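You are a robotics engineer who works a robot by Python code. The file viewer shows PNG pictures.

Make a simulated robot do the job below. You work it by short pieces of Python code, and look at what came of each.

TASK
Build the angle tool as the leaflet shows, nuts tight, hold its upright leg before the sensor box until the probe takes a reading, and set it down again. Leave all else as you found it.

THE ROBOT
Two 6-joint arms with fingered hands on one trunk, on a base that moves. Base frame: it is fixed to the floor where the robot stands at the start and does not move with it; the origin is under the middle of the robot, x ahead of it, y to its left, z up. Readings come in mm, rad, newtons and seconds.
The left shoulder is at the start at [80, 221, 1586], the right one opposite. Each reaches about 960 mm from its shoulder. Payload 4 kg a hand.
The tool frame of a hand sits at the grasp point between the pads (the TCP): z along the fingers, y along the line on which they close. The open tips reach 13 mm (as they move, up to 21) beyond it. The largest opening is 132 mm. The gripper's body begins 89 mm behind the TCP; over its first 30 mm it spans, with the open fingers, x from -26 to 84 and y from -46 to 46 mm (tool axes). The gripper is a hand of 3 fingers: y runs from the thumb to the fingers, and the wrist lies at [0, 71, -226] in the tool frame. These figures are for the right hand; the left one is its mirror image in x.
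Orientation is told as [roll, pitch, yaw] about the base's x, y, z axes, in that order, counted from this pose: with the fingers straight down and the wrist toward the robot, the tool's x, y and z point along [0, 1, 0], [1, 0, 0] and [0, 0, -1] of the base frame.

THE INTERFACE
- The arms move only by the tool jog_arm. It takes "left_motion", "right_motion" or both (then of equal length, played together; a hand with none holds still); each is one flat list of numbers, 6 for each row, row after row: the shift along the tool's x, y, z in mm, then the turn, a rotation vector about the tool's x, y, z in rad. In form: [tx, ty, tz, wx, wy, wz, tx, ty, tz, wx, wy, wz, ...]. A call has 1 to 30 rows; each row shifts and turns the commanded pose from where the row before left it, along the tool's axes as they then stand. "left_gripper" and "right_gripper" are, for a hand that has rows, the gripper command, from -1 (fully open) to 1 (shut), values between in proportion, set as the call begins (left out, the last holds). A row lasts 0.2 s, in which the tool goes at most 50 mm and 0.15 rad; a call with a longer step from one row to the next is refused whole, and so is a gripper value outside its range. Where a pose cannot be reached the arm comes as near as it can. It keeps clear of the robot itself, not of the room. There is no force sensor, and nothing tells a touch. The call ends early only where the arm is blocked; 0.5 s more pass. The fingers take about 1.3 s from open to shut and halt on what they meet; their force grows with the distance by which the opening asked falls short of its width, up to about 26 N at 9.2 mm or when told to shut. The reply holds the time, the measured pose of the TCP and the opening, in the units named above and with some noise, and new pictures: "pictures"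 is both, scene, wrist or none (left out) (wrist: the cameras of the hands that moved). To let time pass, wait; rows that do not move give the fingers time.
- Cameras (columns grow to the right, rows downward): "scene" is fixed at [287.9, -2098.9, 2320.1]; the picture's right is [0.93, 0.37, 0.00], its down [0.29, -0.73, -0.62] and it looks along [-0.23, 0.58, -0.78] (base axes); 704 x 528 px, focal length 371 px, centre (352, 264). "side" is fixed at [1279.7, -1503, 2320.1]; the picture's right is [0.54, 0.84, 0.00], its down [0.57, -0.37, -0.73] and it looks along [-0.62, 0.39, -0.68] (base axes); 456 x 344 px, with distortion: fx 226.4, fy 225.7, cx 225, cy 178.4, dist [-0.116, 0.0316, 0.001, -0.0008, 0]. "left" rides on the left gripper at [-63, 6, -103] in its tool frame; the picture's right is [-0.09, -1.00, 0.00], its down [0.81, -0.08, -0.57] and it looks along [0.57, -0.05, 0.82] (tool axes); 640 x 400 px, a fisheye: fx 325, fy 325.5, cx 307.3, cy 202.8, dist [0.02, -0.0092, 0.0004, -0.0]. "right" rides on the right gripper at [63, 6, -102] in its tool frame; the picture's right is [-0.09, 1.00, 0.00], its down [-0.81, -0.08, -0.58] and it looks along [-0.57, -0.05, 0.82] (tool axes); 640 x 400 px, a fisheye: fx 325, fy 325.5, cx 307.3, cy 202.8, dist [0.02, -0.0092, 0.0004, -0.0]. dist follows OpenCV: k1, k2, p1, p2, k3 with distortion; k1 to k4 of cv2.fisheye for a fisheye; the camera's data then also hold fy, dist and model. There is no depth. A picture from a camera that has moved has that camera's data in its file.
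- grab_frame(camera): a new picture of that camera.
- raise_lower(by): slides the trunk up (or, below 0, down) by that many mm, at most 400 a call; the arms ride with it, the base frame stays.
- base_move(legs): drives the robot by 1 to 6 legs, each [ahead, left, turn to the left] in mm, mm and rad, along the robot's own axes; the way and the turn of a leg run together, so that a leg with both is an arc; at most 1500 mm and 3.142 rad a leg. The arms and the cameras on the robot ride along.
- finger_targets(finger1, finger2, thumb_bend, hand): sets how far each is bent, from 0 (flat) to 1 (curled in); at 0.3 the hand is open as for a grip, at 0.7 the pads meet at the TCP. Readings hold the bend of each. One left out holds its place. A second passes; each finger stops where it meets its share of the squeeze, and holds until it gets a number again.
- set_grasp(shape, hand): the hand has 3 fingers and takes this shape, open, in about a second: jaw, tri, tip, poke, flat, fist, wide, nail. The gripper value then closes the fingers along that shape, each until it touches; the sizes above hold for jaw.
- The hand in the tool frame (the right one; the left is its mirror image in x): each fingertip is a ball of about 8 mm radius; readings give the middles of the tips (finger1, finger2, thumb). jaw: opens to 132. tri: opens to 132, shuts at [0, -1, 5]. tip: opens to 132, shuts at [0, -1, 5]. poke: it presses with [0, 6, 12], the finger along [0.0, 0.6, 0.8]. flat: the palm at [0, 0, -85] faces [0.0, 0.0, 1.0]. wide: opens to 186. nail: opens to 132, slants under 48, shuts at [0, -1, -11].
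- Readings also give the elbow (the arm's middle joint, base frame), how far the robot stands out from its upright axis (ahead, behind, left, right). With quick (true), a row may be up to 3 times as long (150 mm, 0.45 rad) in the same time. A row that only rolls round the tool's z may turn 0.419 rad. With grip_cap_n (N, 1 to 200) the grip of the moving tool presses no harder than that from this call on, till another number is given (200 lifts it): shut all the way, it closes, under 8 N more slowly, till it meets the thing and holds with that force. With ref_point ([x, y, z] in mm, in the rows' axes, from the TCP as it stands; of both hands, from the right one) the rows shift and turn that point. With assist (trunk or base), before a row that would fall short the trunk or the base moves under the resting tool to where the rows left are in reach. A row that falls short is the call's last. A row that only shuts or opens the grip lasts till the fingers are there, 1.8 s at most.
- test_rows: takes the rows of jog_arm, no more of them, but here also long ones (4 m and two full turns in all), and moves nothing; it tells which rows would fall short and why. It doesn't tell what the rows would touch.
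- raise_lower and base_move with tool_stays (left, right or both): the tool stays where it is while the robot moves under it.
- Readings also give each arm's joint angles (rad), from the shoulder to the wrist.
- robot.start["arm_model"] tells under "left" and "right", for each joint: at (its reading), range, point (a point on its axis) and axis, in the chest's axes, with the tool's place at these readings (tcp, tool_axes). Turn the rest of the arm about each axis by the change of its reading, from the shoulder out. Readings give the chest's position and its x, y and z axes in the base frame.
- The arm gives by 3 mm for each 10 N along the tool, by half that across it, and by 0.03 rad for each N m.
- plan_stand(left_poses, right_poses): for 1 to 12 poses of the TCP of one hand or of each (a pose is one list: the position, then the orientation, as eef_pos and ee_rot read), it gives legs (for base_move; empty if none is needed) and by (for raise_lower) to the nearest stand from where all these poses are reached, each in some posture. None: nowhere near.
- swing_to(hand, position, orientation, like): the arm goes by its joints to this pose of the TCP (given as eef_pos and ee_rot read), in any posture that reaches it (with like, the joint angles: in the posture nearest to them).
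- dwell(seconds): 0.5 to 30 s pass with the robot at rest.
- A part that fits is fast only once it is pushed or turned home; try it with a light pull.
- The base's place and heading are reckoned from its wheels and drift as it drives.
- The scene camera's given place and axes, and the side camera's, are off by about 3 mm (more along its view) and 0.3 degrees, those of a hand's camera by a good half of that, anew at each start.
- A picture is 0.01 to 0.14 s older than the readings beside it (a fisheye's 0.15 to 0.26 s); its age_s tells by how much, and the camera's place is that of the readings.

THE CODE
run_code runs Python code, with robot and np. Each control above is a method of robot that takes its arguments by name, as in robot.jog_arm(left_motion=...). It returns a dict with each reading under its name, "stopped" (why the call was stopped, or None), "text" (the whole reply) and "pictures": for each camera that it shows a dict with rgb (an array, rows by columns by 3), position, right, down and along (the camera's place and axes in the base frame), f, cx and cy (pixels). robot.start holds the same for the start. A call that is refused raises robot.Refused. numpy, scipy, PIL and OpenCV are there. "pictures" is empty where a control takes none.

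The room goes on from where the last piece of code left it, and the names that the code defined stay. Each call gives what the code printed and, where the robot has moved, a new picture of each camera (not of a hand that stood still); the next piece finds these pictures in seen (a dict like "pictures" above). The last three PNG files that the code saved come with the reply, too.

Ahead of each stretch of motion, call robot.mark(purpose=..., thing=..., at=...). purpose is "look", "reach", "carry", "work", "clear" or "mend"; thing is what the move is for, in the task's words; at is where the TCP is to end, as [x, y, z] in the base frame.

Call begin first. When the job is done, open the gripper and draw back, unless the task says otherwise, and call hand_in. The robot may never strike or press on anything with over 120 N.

Request:
begin()

```text
The code runs in /workdir/runs/start0.
time: 0.0
left_eef_pos: [442.3, 593.9, 984.6]
left_ee_rot: [0.0, 0.003, -0.001]
left_grip_width: 131.7
left_shape: jaw
left_bend: [0.3, 0.3, 0.3]
left_fingertips: [[-12.1, 74.2, 5.6], [12.3, 73.6, 4.6], [-0.4, -74.9, 3.7]]
left_joint angles: [0.714, 0.565, 0.0, 0.888, -0.473, -1.974, -0.785]
left_elbow: [256.1, 373.8, 1288.4]
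right_eef_pos: [606.9, -306.8, 986.1]
right_ee_rot: [-0.001, 0.003, 0.0]
right_grip_width: 131.9
right_shape: jaw
right_bend: [0.3, 0.3, 0.3]
right_fingertips: [[11.8, 73.7, 5.0], [-11.5, 73.7, 4.2], [-0.2, -74.5, 4.4]]
right_joint angles: [0.145, 0.726, 0.0, 0.607, -0.103, -2.021, -0.157]
right_elbow: [354.9, -262.2, 1333.2]
trunk travel left (down, up): [-839.0, 1.0]
robot x, y, heading: [-0.7, 2.2, -0.002]
stands out: [737.0, 290.0, 649.0, 351.0]
chest position: [4.8, 1.3, 1585.7]
chest axes: [[1.0, 0.0, -0.0031], [0.0, 1.0, -0.0008], [0.0031, 0.0008, 1.0]]
at 0 s; pictures: scene, right, left, side
```

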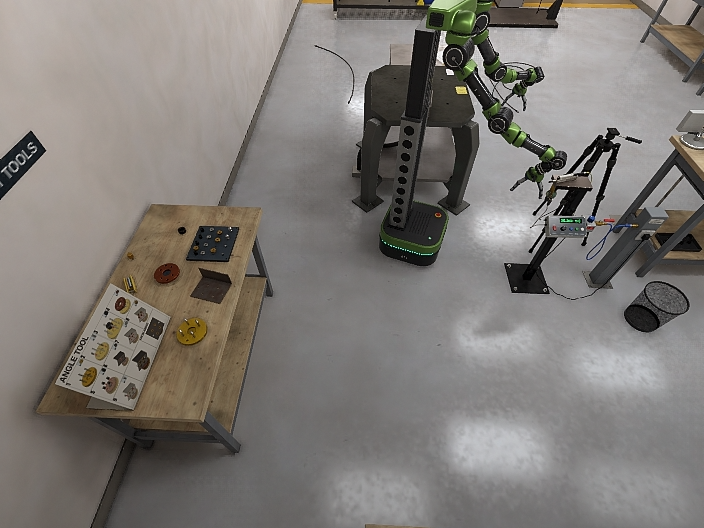

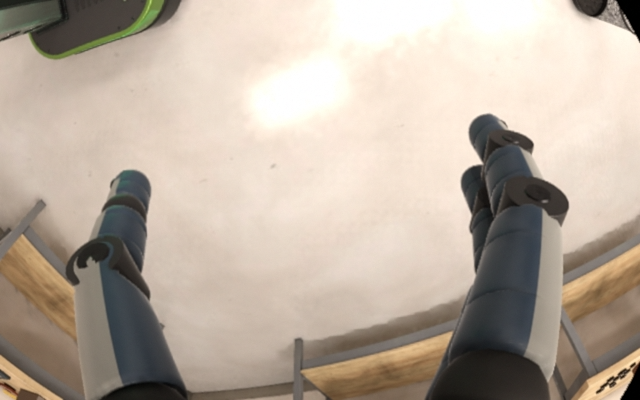

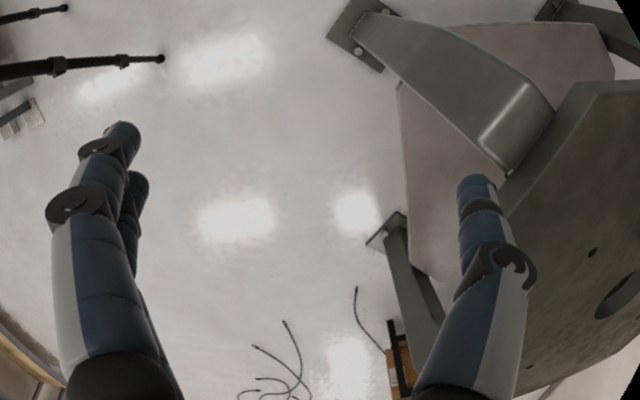

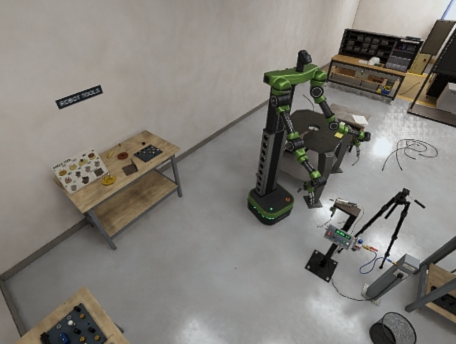

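```python
from PIL import Image
import cv2, json
print(robot.start.keys())
print(robot.start['arm_model'])
for k,v in robot.start['pictures'].items():
    print(k, {a:b for a,b in v.items() if a!='rgb'})
def crop(img, box, s, name):
    im=Image.fromarray(img).crop(box); im=im.resize((int(im.width*s),int(im.height*s)),Image.LANCZOS); im.save(name)
sc=robot.start['pictures']['scene']['rgb']
crop(sc,(30,190,290,440),4,'a.png')
crop(sc,(480,110,704,340),4,'b.png')
crop(robot.start['pictures']['side']['rgb'],(40,120,200,260),6,'c.png')
```

```text
dict_keys(['stopped', 'text', 'time', 'left_eef_pos', 'left_ee_rot', 'left_grip_width', 'left_shape', 'left_bend', 'left_fingertips', 'left_joint angles', 'left_elbow', 'right_eef_pos', 'right_ee_rot', 'right_grip_width', 'right_shape', 'right_bend', 'right_fingertips', 'right_joint angles', 'right_elbow', 'trunk travel left (down, up)', 'robot x, y, heading', 'stands out', 'chest position', 'chest axes', 'pictures', 'arm_model'])
{'left': {'at': [0.71384, 0.56531, 0.0, 0.88925, -0.47368, -1.97432, -0.78487], 'range': [[-1.8675, 1.8675], [-1.15192, 2.16421], [0.0, 0.0], [0.03491, 2.56563], [-2.86234, 2.86234], [-2.00713, 2.00713], [-3.00197, 3.00197]], 'point': [[74.7, 219.5, 104.2], [75.0, 219.6, 0.5], [120.9, 259.2, -94.3], [252.0, 372.4, -295.1], [331.0, 440.7, -345.2], [505.7, 591.9, -371.5], [461.0, 592.0, -425.3]], 'axis': [[-0.0031, -0.0008, 1.0], [0.6547, -0.7559, 0.0015], [0.0, 0.0, 0.0], [0.6547, -0.7559, 0.0015], [-0.7512, -0.6504, 0.1131], [0.544, -0.7069, -0.452], [0.6388, -0.0003, 0.7694]], 'slides': [False, False, False, False, False, False, False], 'tcp': [436.2, 592.1, -597.4], 'tool_axes': [[-0.0004, 1.0, 0.0007], [1.0, 0.0004, 0.0052], [0.0052, 0.0007, -1.0]]}, 'right': {'at': [0.14469, 0.72588, 0.0, 0.60703, -0.10297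, -2.02179, -0.15638], 'range': [[-1.8675, 1.8675], [-1.15192, 2.16421], [0.0, 0.0], [0.03491, 2.56563], [-2.86234, 2.86234], [-2.00713, 2.00713], [-3.00197, 3.00197]], 'point': [[74.7, -222.1, 103.8], [75.0, -222.0, 0.2], [149.2, -232.7, -83.7], [350.2, -261.8, -254.2], [446.8, -275.9, -316.6], [670.6, -308.4, -370.7], [625.9, -308.4, -424.6]], 'axis': [[0.0031, 0.0008, -1.0], [-0.1443, -0.9895, -0.0012], [0.0, 0.0, 0.0], [-0.1443, -0.9895, -0.0012], [0.9624, -0.14, -0.2328], [-0.1198, -0.9879, 0.0987], [-0.6389, 0.0006, -0.7693]], 'slides': [False, False, False, False, False, False, False], 'tcp': [601.1, -308.2, -596.7], 'tool_axes': [[0.0, 1.0, 0.0008], [1.0, 0.0, 0.0051], [0.0051, 0.0008, -1.0]]}}
scene {'position': array([  287.9, -2098.9,  2320.1]), 'right': array([0.9309, 0.3654, 0.    ]), 'down': array([ 0.2858, -0.7282, -0.6229]), 'along': array([-0.2276,  0.5798, -0.7823]), 'f': 370.9, 'cx': 352.0, 'cy': 264.0, 'age_s': 0.044}
right {'position': array([ 614.8, -245.5, 1088.9]), 'right': array([ 0.9956, -0.0934, -0.0028]), 'down': array([-0.0747, -0.8137,  0.5764]), 'along': array([-0.0561, -0.5736, -0.8172]), 'f': 325.0, 'cx': 307.3, 'cy': 202.8, 'fy': 325.5, 'dist': array([ 0.02  , -0.0092,  0.0004, -0.    ]), 'model': 'fisheye', 'age_s': 0.171}
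left {'position': array([ 447.4,  530.7, 1088.6]), 'right': array([-0.9958, -0.0919,  0.0018]), 'down': array([-0.0741,  0.815 ,  0.5747]), 'along': array([-0.0543,  0.5722, -0.8183]), 'f': 325.0, 'cx': 307.3, 'cy': 202.8, 'fy': 325.5, 'dist': array([ 0.02  , -0.0092,  0.0004, -0.    ]), 'model': 'fisheye', 'age_s': 0.198}
side {'position': array([ 1279.7, -1503. ,  2320.1]), 'right': array([0.5379, 0.843 , 0.    ]), 'down': array([ 0.573 , -0.3655, -0.7335]), 'along': array([-0.6184,  0.3945, -0.6796]), 'f': 226.4, 'cx': 225.0, 'cy': 178.4, 'fy': 225.7, 'dist': array([-0.116 ,  0.0316,  0.001 , -0.0008,  0.    ]), 'model': 'radial', 'age_s': 0.039}
at 0 s; pictures: a.png, b.png, c.png
```

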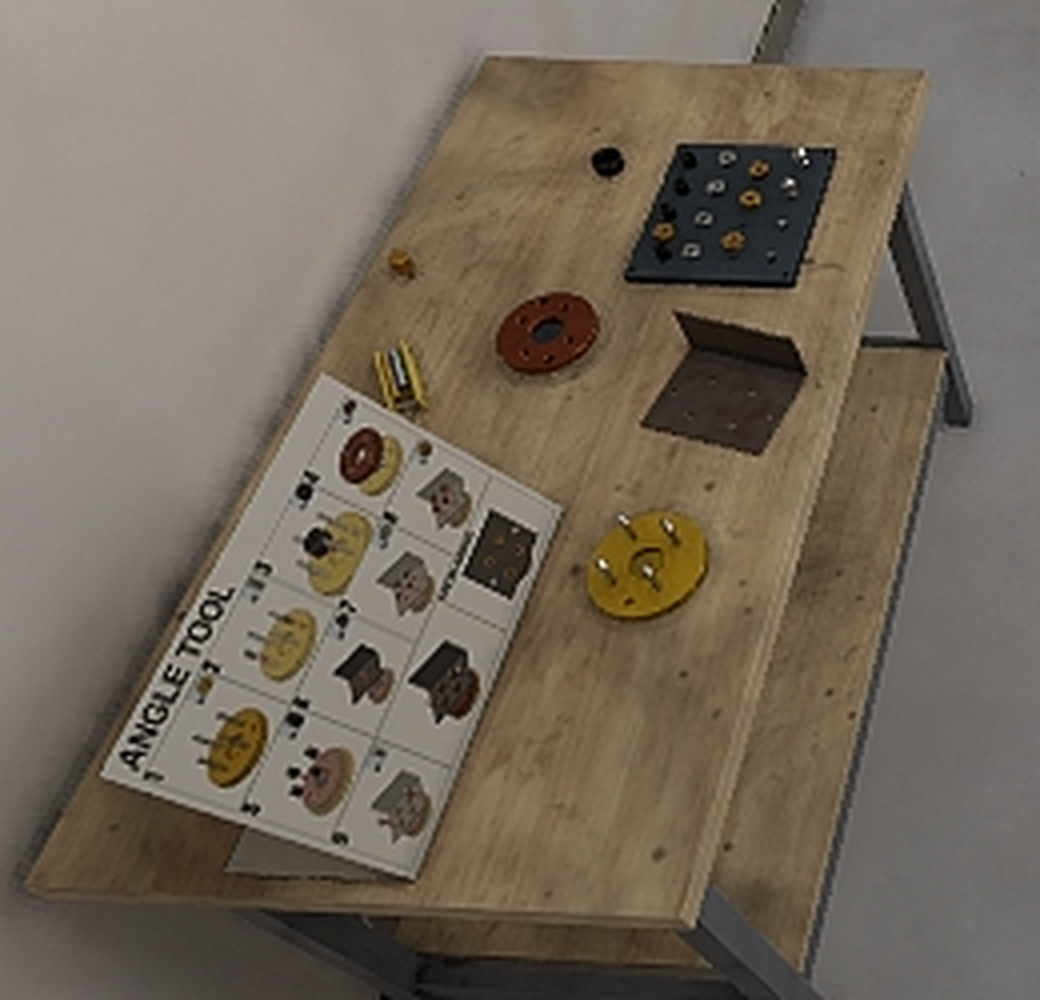

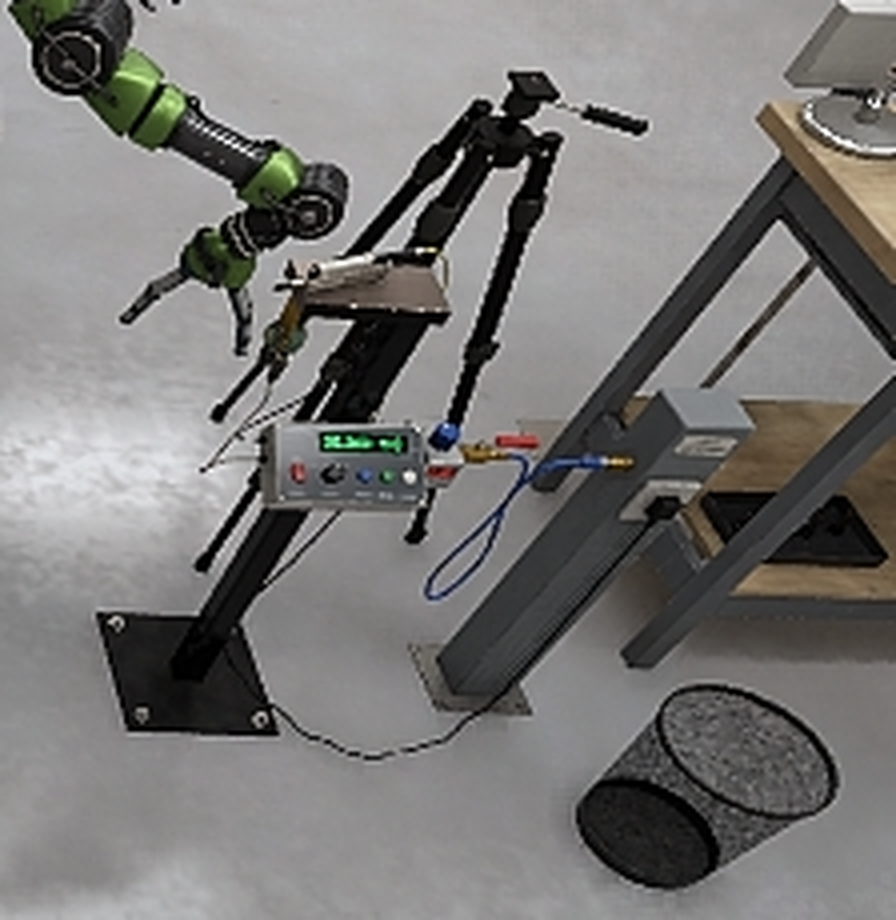

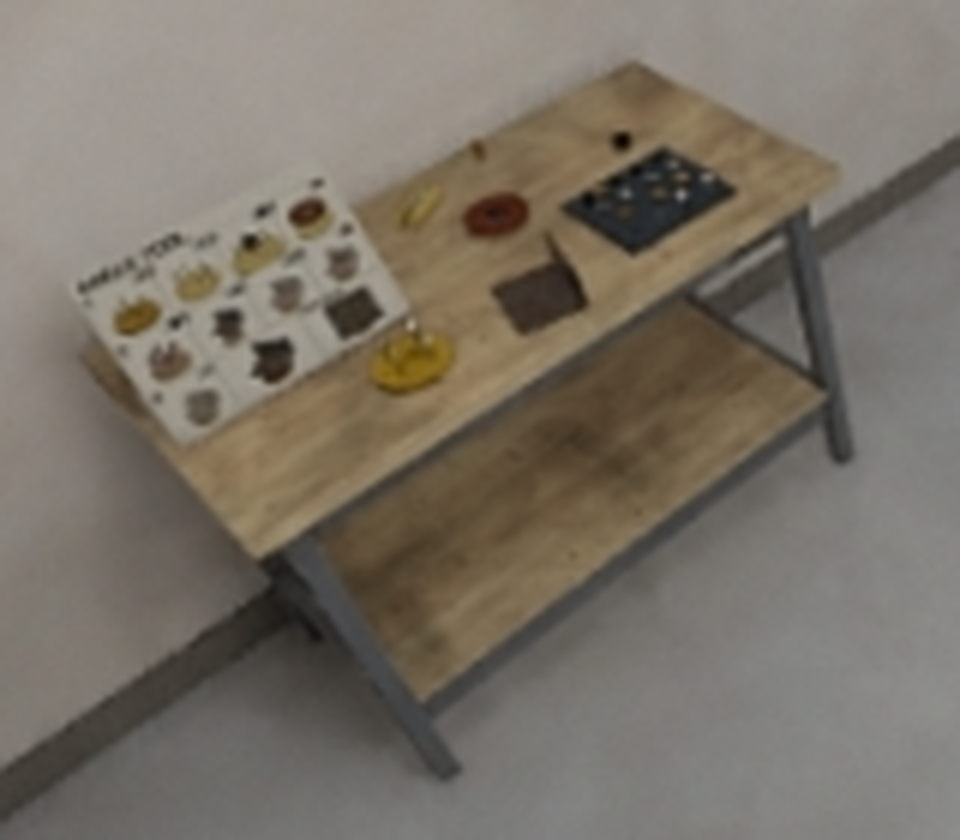

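```python
from scipy.spatial.transform import Rotation as Rot
from scipy.optimize import least_squares
np.set_printoptions(precision=3,suppress=True,linewidth=160)
def camR(c):
    R=np.array([c['right'],c['down'],c['along']],float).T
    U,_,Vt=np.linalg.svd(R); return U@Vt
def Kof(c): return np.array([[c['f'],0,c['cx']],[0,c.get('fy',c['f']),c['cy']],[0,0,1.]])
def ray(c,uv):
    uv=np.array(uv,float).reshape(-1,1,2)
    m=c.get('model')
    if m=='fisheye':
        x=(uv[:,0,0]-c['cx'])/c['f']; y=(uv[:,0,1]-c['cy'])/c['fy']
        td=np.hypot(x,y); t=td.copy(); k=c['dist']
        for _ in range(10):
            f=t*(1+k[0]*t**2+k[1]*t**4+k[2]*t**6+k[3]*t**8)-td
            t=t-f/(1+3*k[0]*t**2+5*k[1]*t**4+7*k[2]*t**6+9*k[3]*t**8)
        s=np.where(td>1e-9,np.sin(t)/np.maximum(td,1e-9),1)
        d=np.stack([x*s,y*s,np.cos(t)],1)
    else:
        if m=='radial': n=cv2.undistortPointsIter(uv,Kof(c),np.array(c['dist']),None,None,(3,50,1e-9)).reshape(-1,2)
        else: n=np.stack([(uv[:,0,0]-c['cx'])/c['f'],(uv[:,0,1]-c['cy'])/c['f']],1)
        d=np.c_[n,np.ones(len(n))]; d/=np.linalg.norm(d,axis=1)[:,None]
    d=d@camR(c).T
    return d[0] if len(d)==1 else d
def proj(c,P):
    P=np.array(P,float); one=P.ndim==1; P=P.reshape(-1,3)
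    q=(P-c['position'])@camR(c); m=c.get('model')
    if m=='fisheye':
        r=np.hypot(q[:,0],q[:,1]); t=np.arctan2(r,q[:,2]); k=c['dist']
        td=t*(1+k[0]*t**2+k[1]*t**4+k[2]*t**6+k[3]*t**8); s=td/np.maximum(r,1e-9)
        uv=np.stack([c['cx']+c['f']*q[:,0]*s,c['cy']+c['fy']*q[:,1]*s],1)
    elif m=='radial':
        uv=cv2.projectPoints(q,np.zeros(3),np.zeros(3),Kof(c),np.array(c['dist']))[0].reshape(-1,2)
    else: uv=np.stack([c['cx']+c['f']*q[:,0]/q[:,2],c['cy']+c['f']*q[:,1]/q[:,2]],1)
    return uv[0] if one else uv
def onz(c,uv,z):
    d=ray(c,uv); p=np.array(c['position'])
    if d.ndim==1: return p+d*(z-p[2])/d[2]
    return p+d*((z-p[2])/d[:,2])[:,None]
def tri(*obs):
    A=np.zeros((3,3)); b=np.zeros(3)
    for c,uv in obs:
        d=ray(c,uv); M=np.eye(3)-np.outer(d,d); A+=M; b+=M@c['position']
    P=np.linalg.solve(A,b)
    return P,[round(float(np.linalg.norm(np.cross(P-c['position'],ray(c,uv)))),1) for c,uv in obs]
def avg(cam,n=8):
    fs=[]
    for i in range(n):
        r=robot.grab_frame(camera=cam); c=r['pictures'][cam]; fs.append(c['rgb'].astype(float))
    c=dict(c); c['rgb']=np.clip(np.mean(fs,0),0,255).astype(np.uint8); return c
S0=avg('scene'); D0=avg('side')
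A=lambda x,y:(30+x/4-.5,190+y/4-.5)
C=lambda x,y:(40+x/6-.5,120+y/6-.5)
for n,a,c in [('corner far front',(926,72),(842,165)),('corner far back',(487,57),(637,62)),('corner near front',(688,922),(260,552)),('corner near back',(27,885),(82,357)),('yellow',(648,563),(412,362)),('red',(548,330),(497,213)),('black',(607,161),(622,141)),('brass',(401,262),(478,149)),('leaf TL',(100,775),(68,285)),('leaf TR',(323,375),(323,160)),('leaf BR',(562,510),(413,312)),('leaf BL',(414,878),(183,444)),('tray1',(836,150),(737,188)),('tray2',(795,283),(634,250)),('tray3',(626,277),(562,208)),('tray4',(678,145),(665,147)),('foot',(960,420),(843,458))]:
    print(n,*tri((S0,A(*a)),(D0,C(*c))))
crop(S0['rgb'],(50,275,180,420),8,'a.png')
crop(S0['rgb'],(115,215,250,355),8,'b.png')
crop(D0['rgb'],(290,180,430,310),7,'c.png')
```

```text
corner far front [-796.845 -792.964  831.678] [3.6, 3.6]
corner far back [-1416.706 -1002.545   827.092] [0.4, 0.4]
corner near front [ -418.62  -1916.545   798.939] [0.2, 0.2]
corner near back [-1023.052 -2129.145   830.4  ] [2.9, 2.9]
yellow [ -665.499 -1620.76    845.357] [3.6, 3.6]
red [ -968.133 -1401.678   865.105] [0.1, 0.1]
black [-1095.905 -1128.417   849.37 ] [1.2, 1.2]
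brass [-1216.718 -1381.218   860.351] [2.7, 2.7]
leaf TL [ -812.92  -2033.739  1093.611] [0.7, 0.7]
leaf TR [ -960.315 -1636.095  1079.203] [0.1, 0.1]
leaf BR [ -806.868 -1595.296   836.15 ] [1.5, 1.5]
leaf BL [ -668.7   -1984.66    845.738] [0.2, 0.2]
tray1 [-818.097 -993.481  848.026] [0.2, 0.2]
tray2 [ -737.025 -1217.31    851.05 ] [0.7, 0.7]
tray3 [ -942.474 -1290.188   849.188] [2.6, 2.6]
tray4 [-1027.889 -1063.806   847.069] [0.7, 0.7]
foot [-848.796 -885.758   17.712] [1.4, 1.4]
at 0 s; pictures: a.png, b.png, c.png
```

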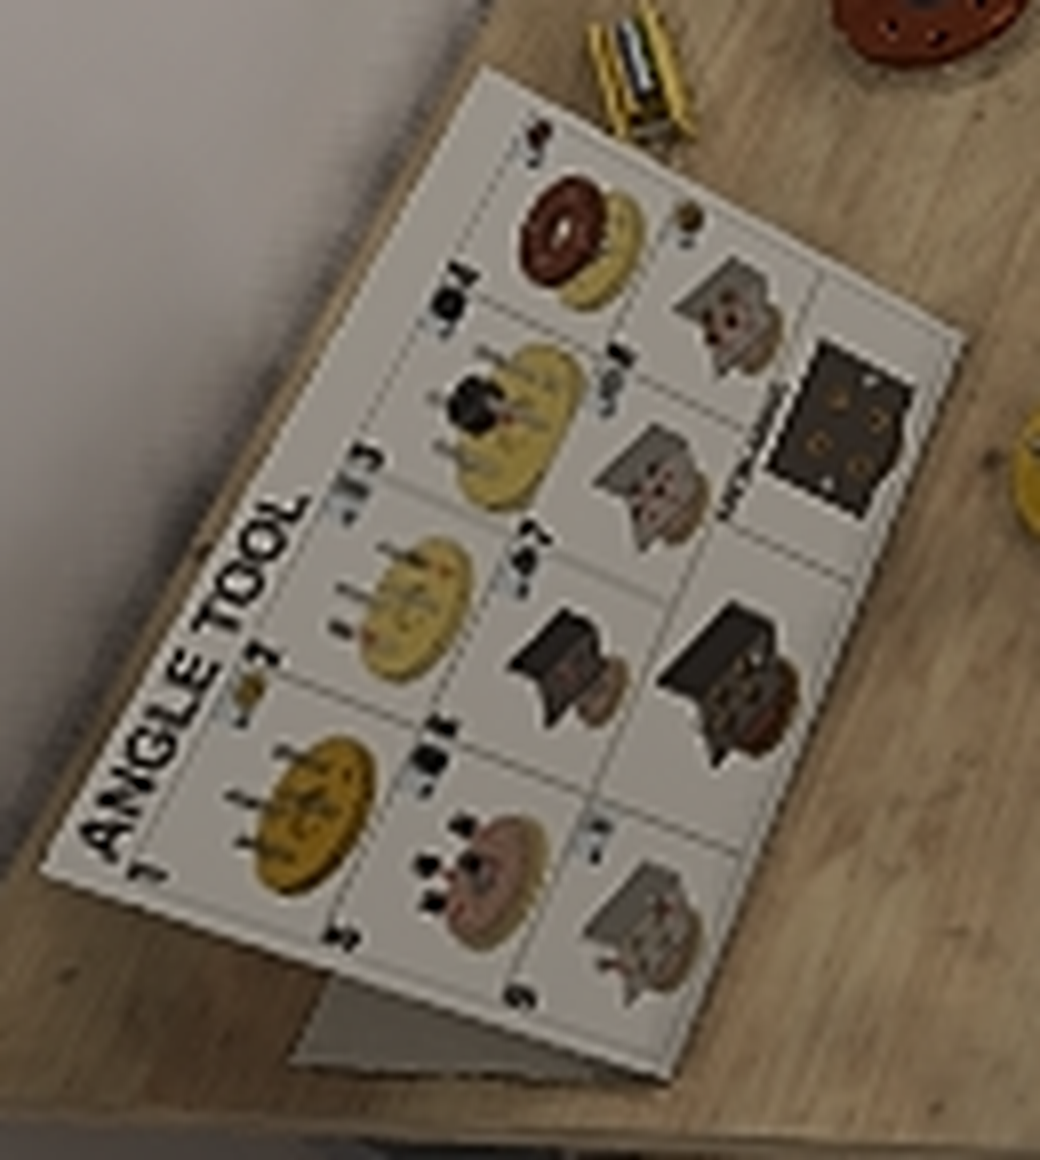

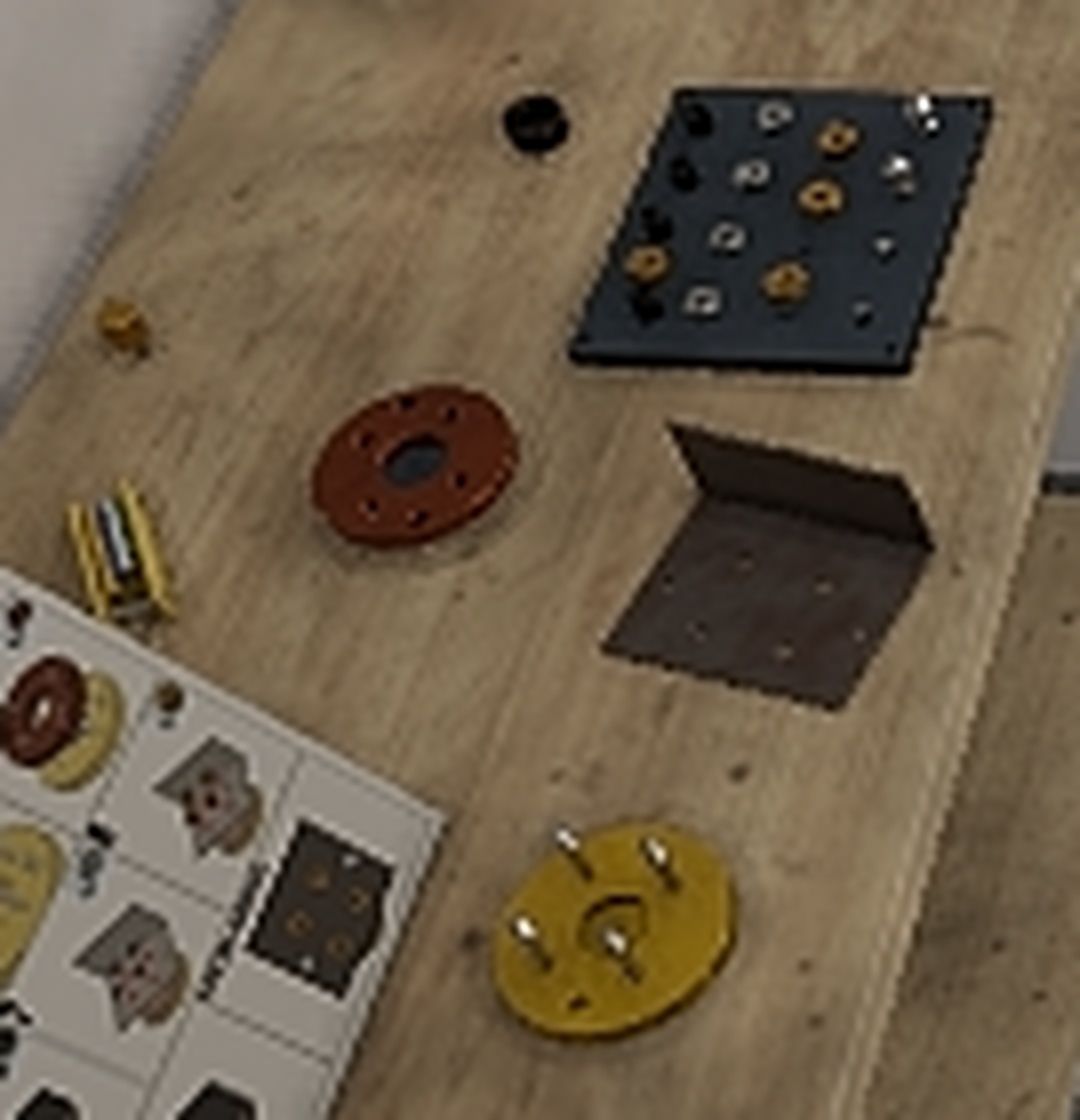

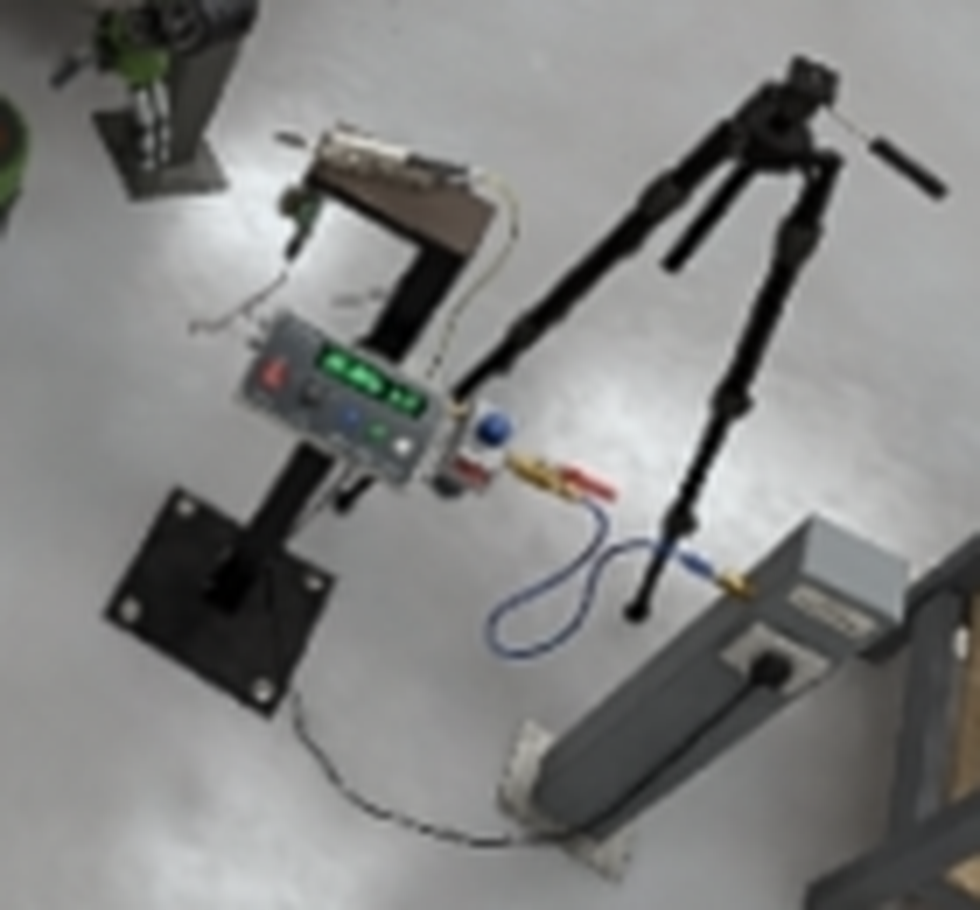

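```python
B=lambda x,y:(480+x/4-.5,110+y/4-.5)
C2=lambda x,y:(290+x/7-.5,180+y/7-.5)
for n,a,c in [('red sw',(298,472),(274,375)),('white btn',(410,477),(402,443)),('blue reg',(444,436),(492,428)),('sensor',(283,340),(298,203)),('plate c1',(445,312),(463,255)),('probe left',(293,268),(325,140)),('tripod',(532,85),(812,72)),('base c',(130,732),(105,612)),('base c2',(278,735),(273,717)),('base c3',(98,613),(176,488)),('pillar top',(705,410),(852,562))]:
    print(n,*tri((S0,B(*a)),(D0,C2(*c))))
for n,uv,z in [('ped foot L',(368,203),0),('ped foot R',(455,205),0),('ped top',(368,118),750),('ped top',(470,122),750),('robot base',(412,225),250),('other bench',(368,524),830),('other bench',(420,526),830)]:
    print(n,onz(S0,uv,z))
for n,uv,z in [('bench2',(85,289),830),('bench2',(122,332),830),('bench2',(22,340),830)]:
    print(n,onz(D0,uv,z))
crop(S0['rgb'],(520,160,640,270),9,'a.png')
crop(D0['rgb'],(0,0,456,344),2.5,'b.png')
crop(S0['rgb'],(330,0,570,280),4,'c.png')
```

```text
red sw [ 858.913 -169.025  682.154] [1.5, 1.5]
white btn [1015.615 -121.97   688.118] [0.5, 0.5]
blue reg [1066.716   -3.794  683.546] [0.7, 0.7]
sensor [761.739 -95.754 861.359] [3.3, 3.3]
plate c1 [945.778 -70.133 944.328] [1.3, 1.3]
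probe left [740.507 -55.157 945.086] [6.5, 6.5]
tripod [1050.445  496.901 1005.107] [5.0, 5.0]
base c [ 830.154 -204.022   17.197] [3.8, 3.8]
base c2 [1090.331 -110.814   13.87 ] [0.7, 0.7]
base c3 [740.351  60.012  15.663] [2.6, 2.6]
pillar top [1427.62   163.682  718.94 ] [1.4, 1.4]
ped foot L [-512.207  342.332    0.   ]
ped foot R [238.432 608.019   0.   ]
ped top [-588.953  480.112  750.   ]
ped top [169.866 715.659 750.   ]
robot base [-21.321 -32.565 250.   ]
other bench [  303.688 -1994.86    830.   ]
other bench [  464.621 -1937.485   830.   ]
bench2 [  335.283 -1998.041   830.   ]
bench2 [  712.289 -1850.481   830.   ]
bench2 [  455.285 -2372.03    830.   ]
at 0 s; pictures: a.png, b.png, c.png
```

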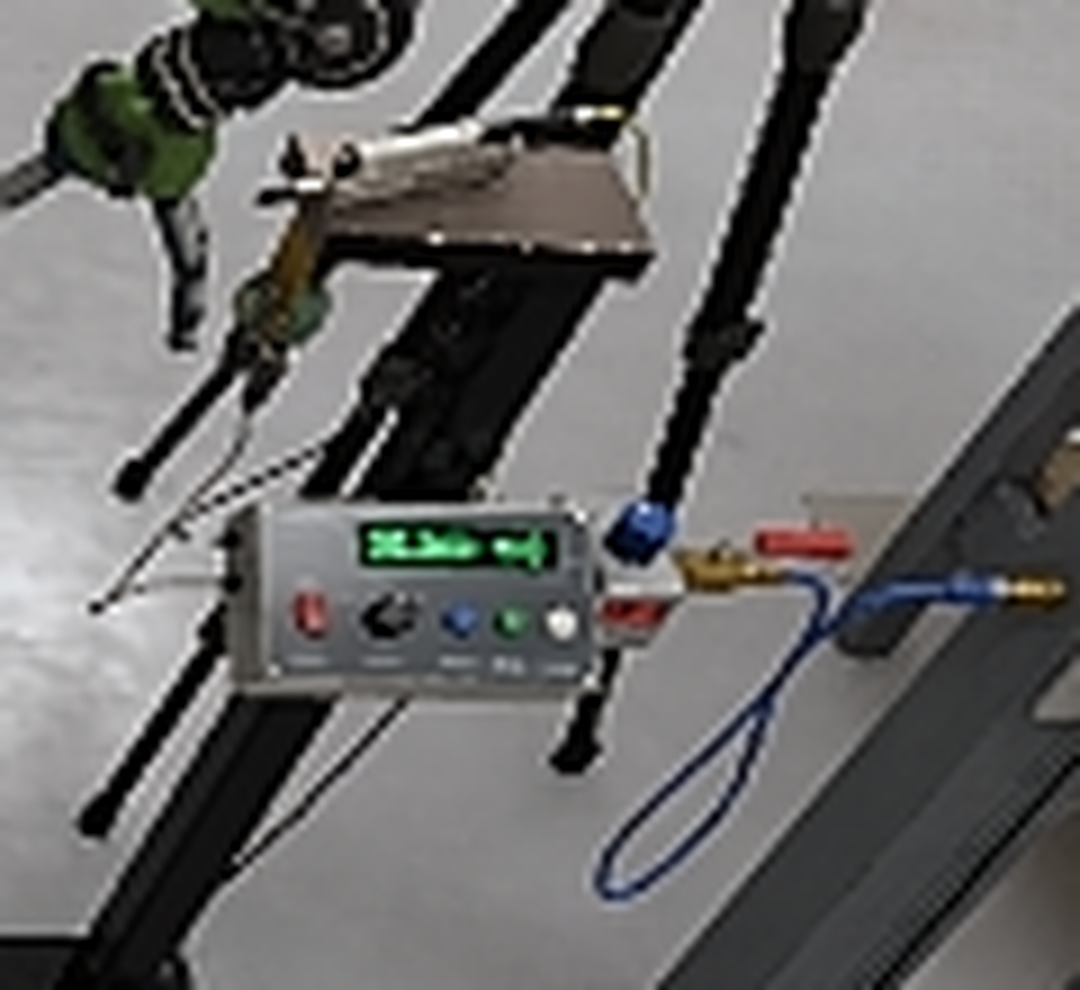

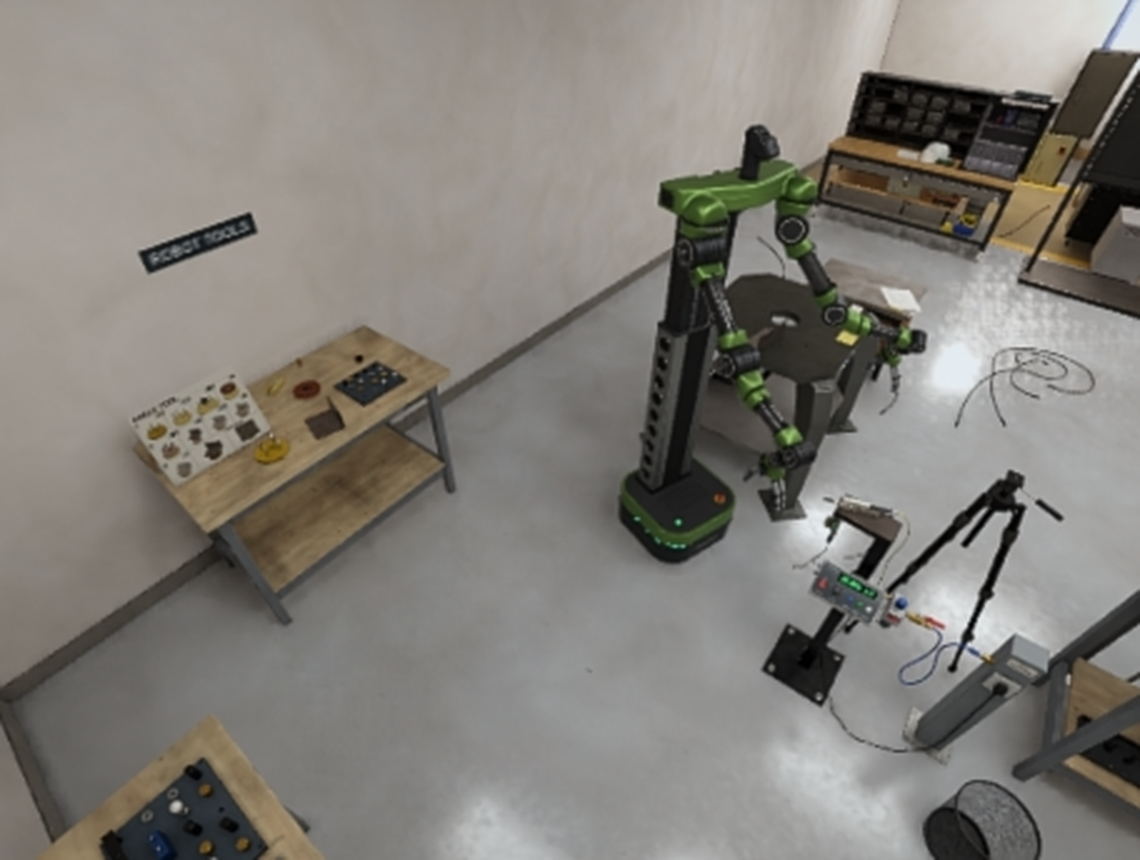

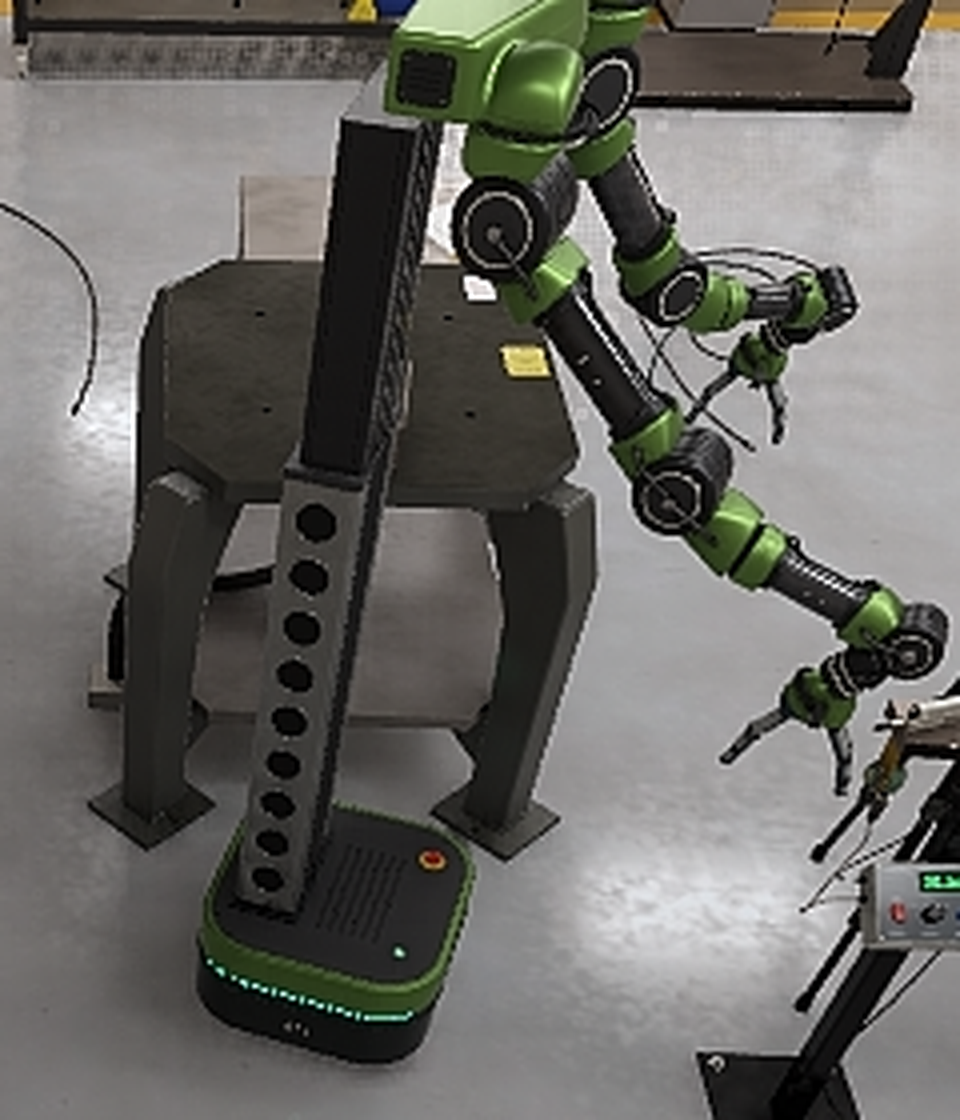

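```python
AM=robot.start['arm_model']
R0=np.array([[0,1,0],[1,0,0],[0,0,-1.]]).T
def Rrpy(rpy): return Rot.from_euler('xyz',rpy).as_matrix()@R0
def rpyR(R): return Rot.from_matrix(R@R0.T).as_euler('xyz')
def Rz(a): c,s=np.cos(a),np.sin(a); return np.array([[c,-s,0],[s,c,0],[0,0,1.]])
def rv(v): return Rot.from_rotvec(v).as_matrix()
def lg(R): return Rot.from_matrix(R).as_rotvec()
IDX=[0,1,3,4,5,6]
def fk(h,q,full=False):
    m=AM[h]; R=np.eye(3); t=np.zeros(3); pts=[];axs=[]
    for i in IDX:
        a=np.array(m['axis'][i]); a=a/np.linalg.norm(a); p=np.array(m['point'][i])
        pts.append(R@p+t); axs.append(R@a)
        Ri=cv2.Rodrigues(a*(q[i]-m['at'][i]))[0]; t=R@(p-Ri@p)+t; R=R@Ri
    P=R@np.array(m['tcp'])+t; RR=R@np.array(m['tool_axes']).T
    return (P,RR,np.array(pts),np.array(axs)) if full else (P,RR)
def ik(h,P,R,q0,it=40):
    q=np.array(q0,float)
    for _ in range(it):
        p,r,pts,axs=fk(h,q,True)
        e=np.r_[(P-p)/300,lg(R@r.T)]
        if np.linalg.norm(e)<1e-4: break
        J=np.r_[np.cross(axs,p-pts).T/300,axs.T]
        dq=J.T@np.linalg.solve(J@J.T+1e-4*np.eye(6),e); dq*=min(1,0.4/np.abs(dq).max()); q[IDX]+=dq
    rg=np.array(AM[h]['range'])[IDX]; mar=np.minimum(q[IDX]-rg[:,0],rg[:,1]-q[IDX])
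    return q,np.linalg.norm(e),mar.min()
for h,P in [('right',[480,-200,-745]),('right',[480,100,-745]),('right',[400,0,-745]),('right',[650,-100,-745]),('left',[480,250,-745]),('left',[480,-100,-745])]:
    print(h,P)
    for sg in (1,-1):
        q=AM[h]['at']
        for y in np.arange(0,3.8,0.1)*sg:
            q,e,m=ik(h,np.array(P,float),Rrpy([0,0,y]),q)
            if round(abs(y)*10)%5==0: print('  yaw %.1f'%y,q[IDX].round(2),round(e,3),round(m,2))
            if m<-0.1: print('  limit at',y); break
```

```text
right [480, -200, -745]
  yaw 0.0 [-0.05  0.43  0.64  0.03 -1.77  0.04] 0.0 0.23
  yaw 0.5 [-0.12  0.41  0.69 -0.25 -1.75 -0.34] 0.0 0.26
  yaw 1.0 [-0.18  0.32  0.82 -0.49 -1.65 -0.73] 0.0 0.35
  yaw 1.5 [-0.22  0.21  0.98 -0.67 -1.46 -1.11] 0.0 0.55
  yaw 2.0 [-0.23  0.1   1.13 -0.75 -1.18 -1.5 ] 0.0 0.83
  yaw 2.5 [-0.18  0.01  1.23 -0.68 -0.85 -1.96] 0.0 1.04
  yaw 3.0 [-0.09 -0.04  1.29 -0.28 -0.58 -2.73] 0.0 0.28
  limit at 3.2
  yaw -0.0 [-0.05  0.43  0.64  0.03 -1.77  0.04] 0.0 0.23
  yaw -0.5 [ 0.03  0.39  0.71  0.3  -1.74  0.43] 0.0 0.27
  yaw -1.0 [ 0.09  0.3   0.86  0.53 -1.62  0.81] 0.0 0.39
  yaw -1.5 [ 0.12  0.18  1.02  0.69 -1.41  1.19] 0.0 0.6
  yaw -2.0 [ 0.11  0.08  1.15  0.75 -1.11  1.58] 0.0 0.89
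  yaw -2.5 [ 0.06 -0.01  1.25  0.63 -0.78  2.09] 0.0 0.91
  yaw -3.0 [-0.04 -0.04  1.29  0.13 -0.56  2.95] 0.0 0.05
  limit at -3.1
right [480, 100, -745]
  yaw 0.0 [-0.6   0.86 -0.06  0.35 -1.42  0.42] 0.185 -0.09
  yaw 0.5 [-0.65  0.87 -0.06  0.09 -1.51  0.11] 0.214 -0.09
  yaw 1.0 [-0.71  0.87 -0.06 -0.17 -1.49 -0.21] 0.209 -0.09
  yaw 1.5 [-0.77  0.85 -0.06 -0.42 -1.37 -0.52] 0.17 -0.09
  yaw 2.0 [-0.8   0.83 -0.06 -0.67 -1.17 -0.8 ] 0.102 -0.09
  limit at 2.3000000000000003
  yaw -0.0 [-0.6   0.86 -0.06  0.35 -1.42  0.42] 0.185 -0.09
  yaw -0.5 [-0.55  0.84 -0.06  0.6  -1.24  0.72] 0.125 -0.09
  yaw -1.0 [-0.54  0.85 -0.16  0.88 -0.95  0.92] 0.037 -0.2
  limit at -1.0
right [400, 0, -745]
  yaw 0.0 [-0.51  0.33  0.8   0.33 -1.76  0.47] 0.0 0.25
  yaw 0.5 [-0.59  0.38  0.73  0.06 -1.81  0.08] 0.0 0.2
  yaw 1.0 [-0.66  0.36  0.76 -0.22 -1.79 -0.31] 0.0 0.22
  yaw 1.5 [-0.73  0.28  0.88 -0.47 -1.69 -0.7 ] 0.0 0.32
  yaw 2.0 [-0.77  0.18  1.02 -0.65 -1.5  -1.08] 0.0 0.51
  yaw 2.5 [-0.78  0.07  1.16 -0.74 -1.22 -1.46] 0.0 0.79
  yaw 3.0 [-0.74 -0.02  1.26 -0.69 -0.89 -1.91] 0.0 1.09
  yaw 3.5 [-0.65 -0.07  1.32 -0.33 -0.6  -2.63] 0.0 0.37
  yaw -0.0 [-0.51  0.33  0.8   0.33 -1.76  0.47] 0.0 0.25
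  yaw -0.5 [-0.45  0.24  0.93  0.55 -1.62  0.86] 0.0 0.38
  yaw -1.0 [-0.42  0.14  1.08  0.7  -1.4   1.23] 0.0 0.61
  yaw -1.5 [-0.43  0.03  1.21  0.75 -1.09  1.63] 0.0 0.92
  yaw -2.0 [-0.49 -0.05  1.29  0.6  -0.76  2.15] 0.0 0.85
  yaw -2.5 [-0.59 -0.08  1.33  0.06 -0.56  3.05] 0.0 -0.05
  limit at -2.6
right [650, -100, -745]
  yaw 0.0 [-0.19  0.6   0.61  0.11 -1.84  0.18] 0.36 0.16
  yaw 0.5 [-0.24  0.6   0.61 -0.15 -1.83 -0.24] 0.357 0.17
  yaw 1.0 [-0.29  0.59  0.61 -0.4  -1.7  -0.65] 0.321 0.31
  yaw 1.5 [-0.32  0.57  0.61 -0.59 -1.46 -1.03] 0.258 0.55
  yaw 2.0 [-0.33  0.54  0.61 -0.71 -1.15 -1.39] 0.182 0.57
  yaw 2.5 [-0.31  0.51  0.61 -0.72 -0.79 -1.79] 0.115 0.57
  yaw 3.0 [-0.25  0.49  0.61 -0.46 -0.48 -2.42] 0.076 0.57
  limit at 3.3000000000000003
  yaw -0.0 [-0.19  0.6   0.61  0.11 -1.84  0.18] 0.36 0.16
  yaw -0.5 [-0.14  0.59  0.61  0.36 -1.73  0.59] 0.329 0.28
  yaw -1.0 [-0.1   0.57  0.61  0.56 -1.5   0.97] 0.269 0.5
  yaw -1.5 [-0.09  0.54  0.61  0.7  -1.2   1.33] 0.194 0.57
  yaw -2.0 [-0.11  0.51  0.61  0.73 -0.85  1.72] 0.124 0.57
  yaw -2.5 [-0.15  0.49  0.61  0.53 -0.52  2.29] 0.081 0.57
  yaw -3.0 [-0.22  0.71  0.15 -0.03 -0.17  3.23] 0.07 -0.22
  limit at -3.0
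left [480, 250, -745]
  yaw 0.0 [ 0.06  0.44  0.63 -0.04 -1.77 -0.06] 0.0 0.24
  yaw 0.5 [ 0.14  0.41  0.67  0.23 -1.75  0.33] 0.0 0.26
  yaw 1.0 [ 0.2   0.33  0.81  0.48 -1.66  0.71] 0.0 0.35
  yaw 1.5 [ 0.24  0.22  0.97  0.66 -1.47  1.09] 0.0 0.54
  yaw 2.0 [ 0.25  0.1   1.12  0.75 -1.19  1.48] 0.0 0.81
  yaw 2.5 [ 0.21  0.01  1.23  0.69 -0.86  1.94] 0.0 1.06
  yaw 3.0 [ 0.12 -0.04  1.28  0.3  -0.59  2.69] 0.0 0.32
  limit at 3.2
  yaw -0.0 [ 0.06  0.44  0.63 -0.04 -1.77 -0.06] 0.0 0.24
  yaw -0.5 [-0.01  0.39  0.71 -0.31 -1.73 -0.44] 0.0 0.28
  yaw -1.0 [-0.07  0.3   0.86 -0.54 -1.61 -0.83] 0.0 0.4
  yaw -1.5 [-0.1   0.18  1.02 -0.7  -1.4  -1.21] 0.0 0.61
  yaw -2.0 [-0.09  0.07  1.16 -0.75 -1.1  -1.6 ] 0.0 0.91
  yaw -2.5 [-0.04 -0.01  1.25 -0.62 -0.77 -2.12] 0.0 0.88
  yaw -3.0 [ 0.06 -0.04  1.29 -0.1  -0.56 -2.99] 0.0 0.01
  limit at -3.1
left [480, -100, -745]
  yaw 0.0 [-0.59  0.7   0.28  0.34 -1.58  0.48] 0.211 0.24
  yaw 0.5 [-0.55  0.68  0.28  0.58 -1.39  0.81] 0.152 0.24
  yaw 1.0 [-0.53  0.66  0.24  0.8  -1.09  1.09] 0.077 0.2
  limit at 1.4000000000000001
  yaw -0.0 [-0.59  0.7   0.28  0.34 -1.58  0.48] 0.211 0.24
  yaw -0.5 [-0.65  0.71  0.28  0.09 -1.68  0.12] 0.239 0.24
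  yaw -1.0 [-0.71  0.71  0.28 -0.17 -1.66 -0.24] 0.233 0.24
  yaw -1.5 [-0.76  0.69  0.28 -0.42 -1.53 -0.59] 0.195 0.24
  yaw -2.0 [-0.8   0.67  0.28 -0.64 -1.3  -0.91] 0.128 0.24
  yaw -2.5 [-0.81  0.68  0.18 -0.87 -0.98 -1.14] 0.017 0.15
  limit at -2.7
at 0 s; pictures: none, as the robot has not moved
```

```python
p1=onz(S0,A(926,72),830); p2=onz(S0,A(688,912),830); p3=onz(S0,A(487,57),830);p4=onz(S0,A(27,885),830)
print(p1,p2,p3,p4)
vv=(p2-p1)[:2]; vv/=np.linalg.norm(vv); uu=np.array([vv[1],-vv[0]]); HB=np.arctan2(uu[1],uu[0]); print(uu,vv,HB, np.arctan2(*(p3-p1)[[1,0]]))
O=p1[:2]
def uv_(P): d=np.array(P)[:2]-O; return np.array([d@uu,d@vv])
def Vm(t):
    if abs(t)<1e-6: return np.eye(2)
    return np.array([[np.sin(t),-(1-np.cos(t))],[1-np.cos(t),np.sin(t)]])/t
def leg(a,b):
    t=b[2]-a[2]; d=Rz(-a[2])[:2,:2]@(np.array(b[:2])-a[:2]); return [*np.linalg.solve(Vm(t),d),t]
def sim(a,legs,n=20):
    out=[];a=np.array(a,float)
    for l in legs:
        for s in np.linspace(0,1,n+1)[1:]:
            out.append(np.r_[a[:2]+Rz(a[2])[:2,:2]@Vm(l[2]*s)@np.array(l[:2])*s,a[2]+l[2]*s])
        a=out[-1]
    return np.array(out)
goal=np.r_[O-310*uu+620*vv,HB]; print(goal)
for mid in ([-150,-620,-0.5],[-170,-700,-0.7],[-200,-650,-0.4]):
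    L=[leg(np.zeros(3),mid),leg(np.array(mid),goal)]; tr=sim([0,0,0],L); print(np.array(L))
    for nm,pt in [('Lh',[525,594]),('Lw',[560,640]),('Rh',[690,-307]),('Rw',[737,-307]),('back',[-290,0])]:
        W=np.array([t[:2]+Rz(t[2])[:2,:2]@pt for t in tr])
        U=np.array([uv_(w) for w in W])
        print('  ',nm,'sensor',np.linalg.norm(W-[700,-80],axis=1).min().round(),'max u',U[U[:,0].argmax()].round(),'end',U[-1].round(),'bench2',np.linalg.norm(W-[335,-2000],axis=1).min().round())
crop(D0['rgb'],(10,280,140,344),8,'a.png')
```

```text
[-794.927 -795.87   830.   ] [ -409.847 -1912.382   830.   ] [-1413.871 -1004.234   830.   ] [-1025.802 -2126.923   830.   ]
[-0.945 -0.326] [ 0.326 -0.945] -2.8094728523070387 -2.816864614494207
[ -299.718 -1280.914    -2.809]
[[   8.138 -644.529   -0.5  ]
 [ 847.271 -118.39    -2.309]]
   Lh sensor 77.0 max u [ 215. 1214.] end [ 215. 1214.] bench2 174.0
   Lw sensor 28.0 max u [ 250. 1260.] end [ 250. 1260.] bench2 116.0
   Rh sensor 277.0 max u [380. 313.] end [380. 313.] bench2 549.0
   Rw sensor 279.0 max u [427. 313.] end [427. 313.] bench2 502.0
   back sensor 923.0 max u [-472. -170.] end [-600.  620.] bench2 890.0
[[  81.999 -730.68    -0.7  ]
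 [ 721.34   -25.803   -2.109]]
   Lh sensor 35.0 max u [ 215. 1214.] end [ 215. 1214.] bench2 206.0
   Lw sensor 29.0 max u [ 250. 1260.] end [ 250. 1260.] bench2 148.0
   Rh sensor 288.0 max u [380. 313.] end [380. 313.] bench2 575.0
   Rw sensor 291.0 max u [427. 313.] end [427. 313.] bench2 529.0
   back sensor 964.0 max u [-473. -136.] end [-600.  620.] bench2 890.0
[[ -67.326 -681.31    -0.4  ]
 [ 817.915 -100.961   -2.409]]
   Lh sensor 149.0 max u [ 215. 1214.] end [ 215. 1214.] bench2 182.0
   Lw sensor 106.0 max u [ 250. 1260.] end [ 250. 1260.] bench2 126.0
   Rh sensor 275.0 max u [380. 313.] end [380. 313.] bench2 536.0
   Rw sensor 277.0 max u [427. 313.] end [427. 313.] bench2 489.0
   back sensor 957.0 max u [-394. -138.] end [-600.  620.] bench2 890.0
at 0 s; pictures: a.png
```

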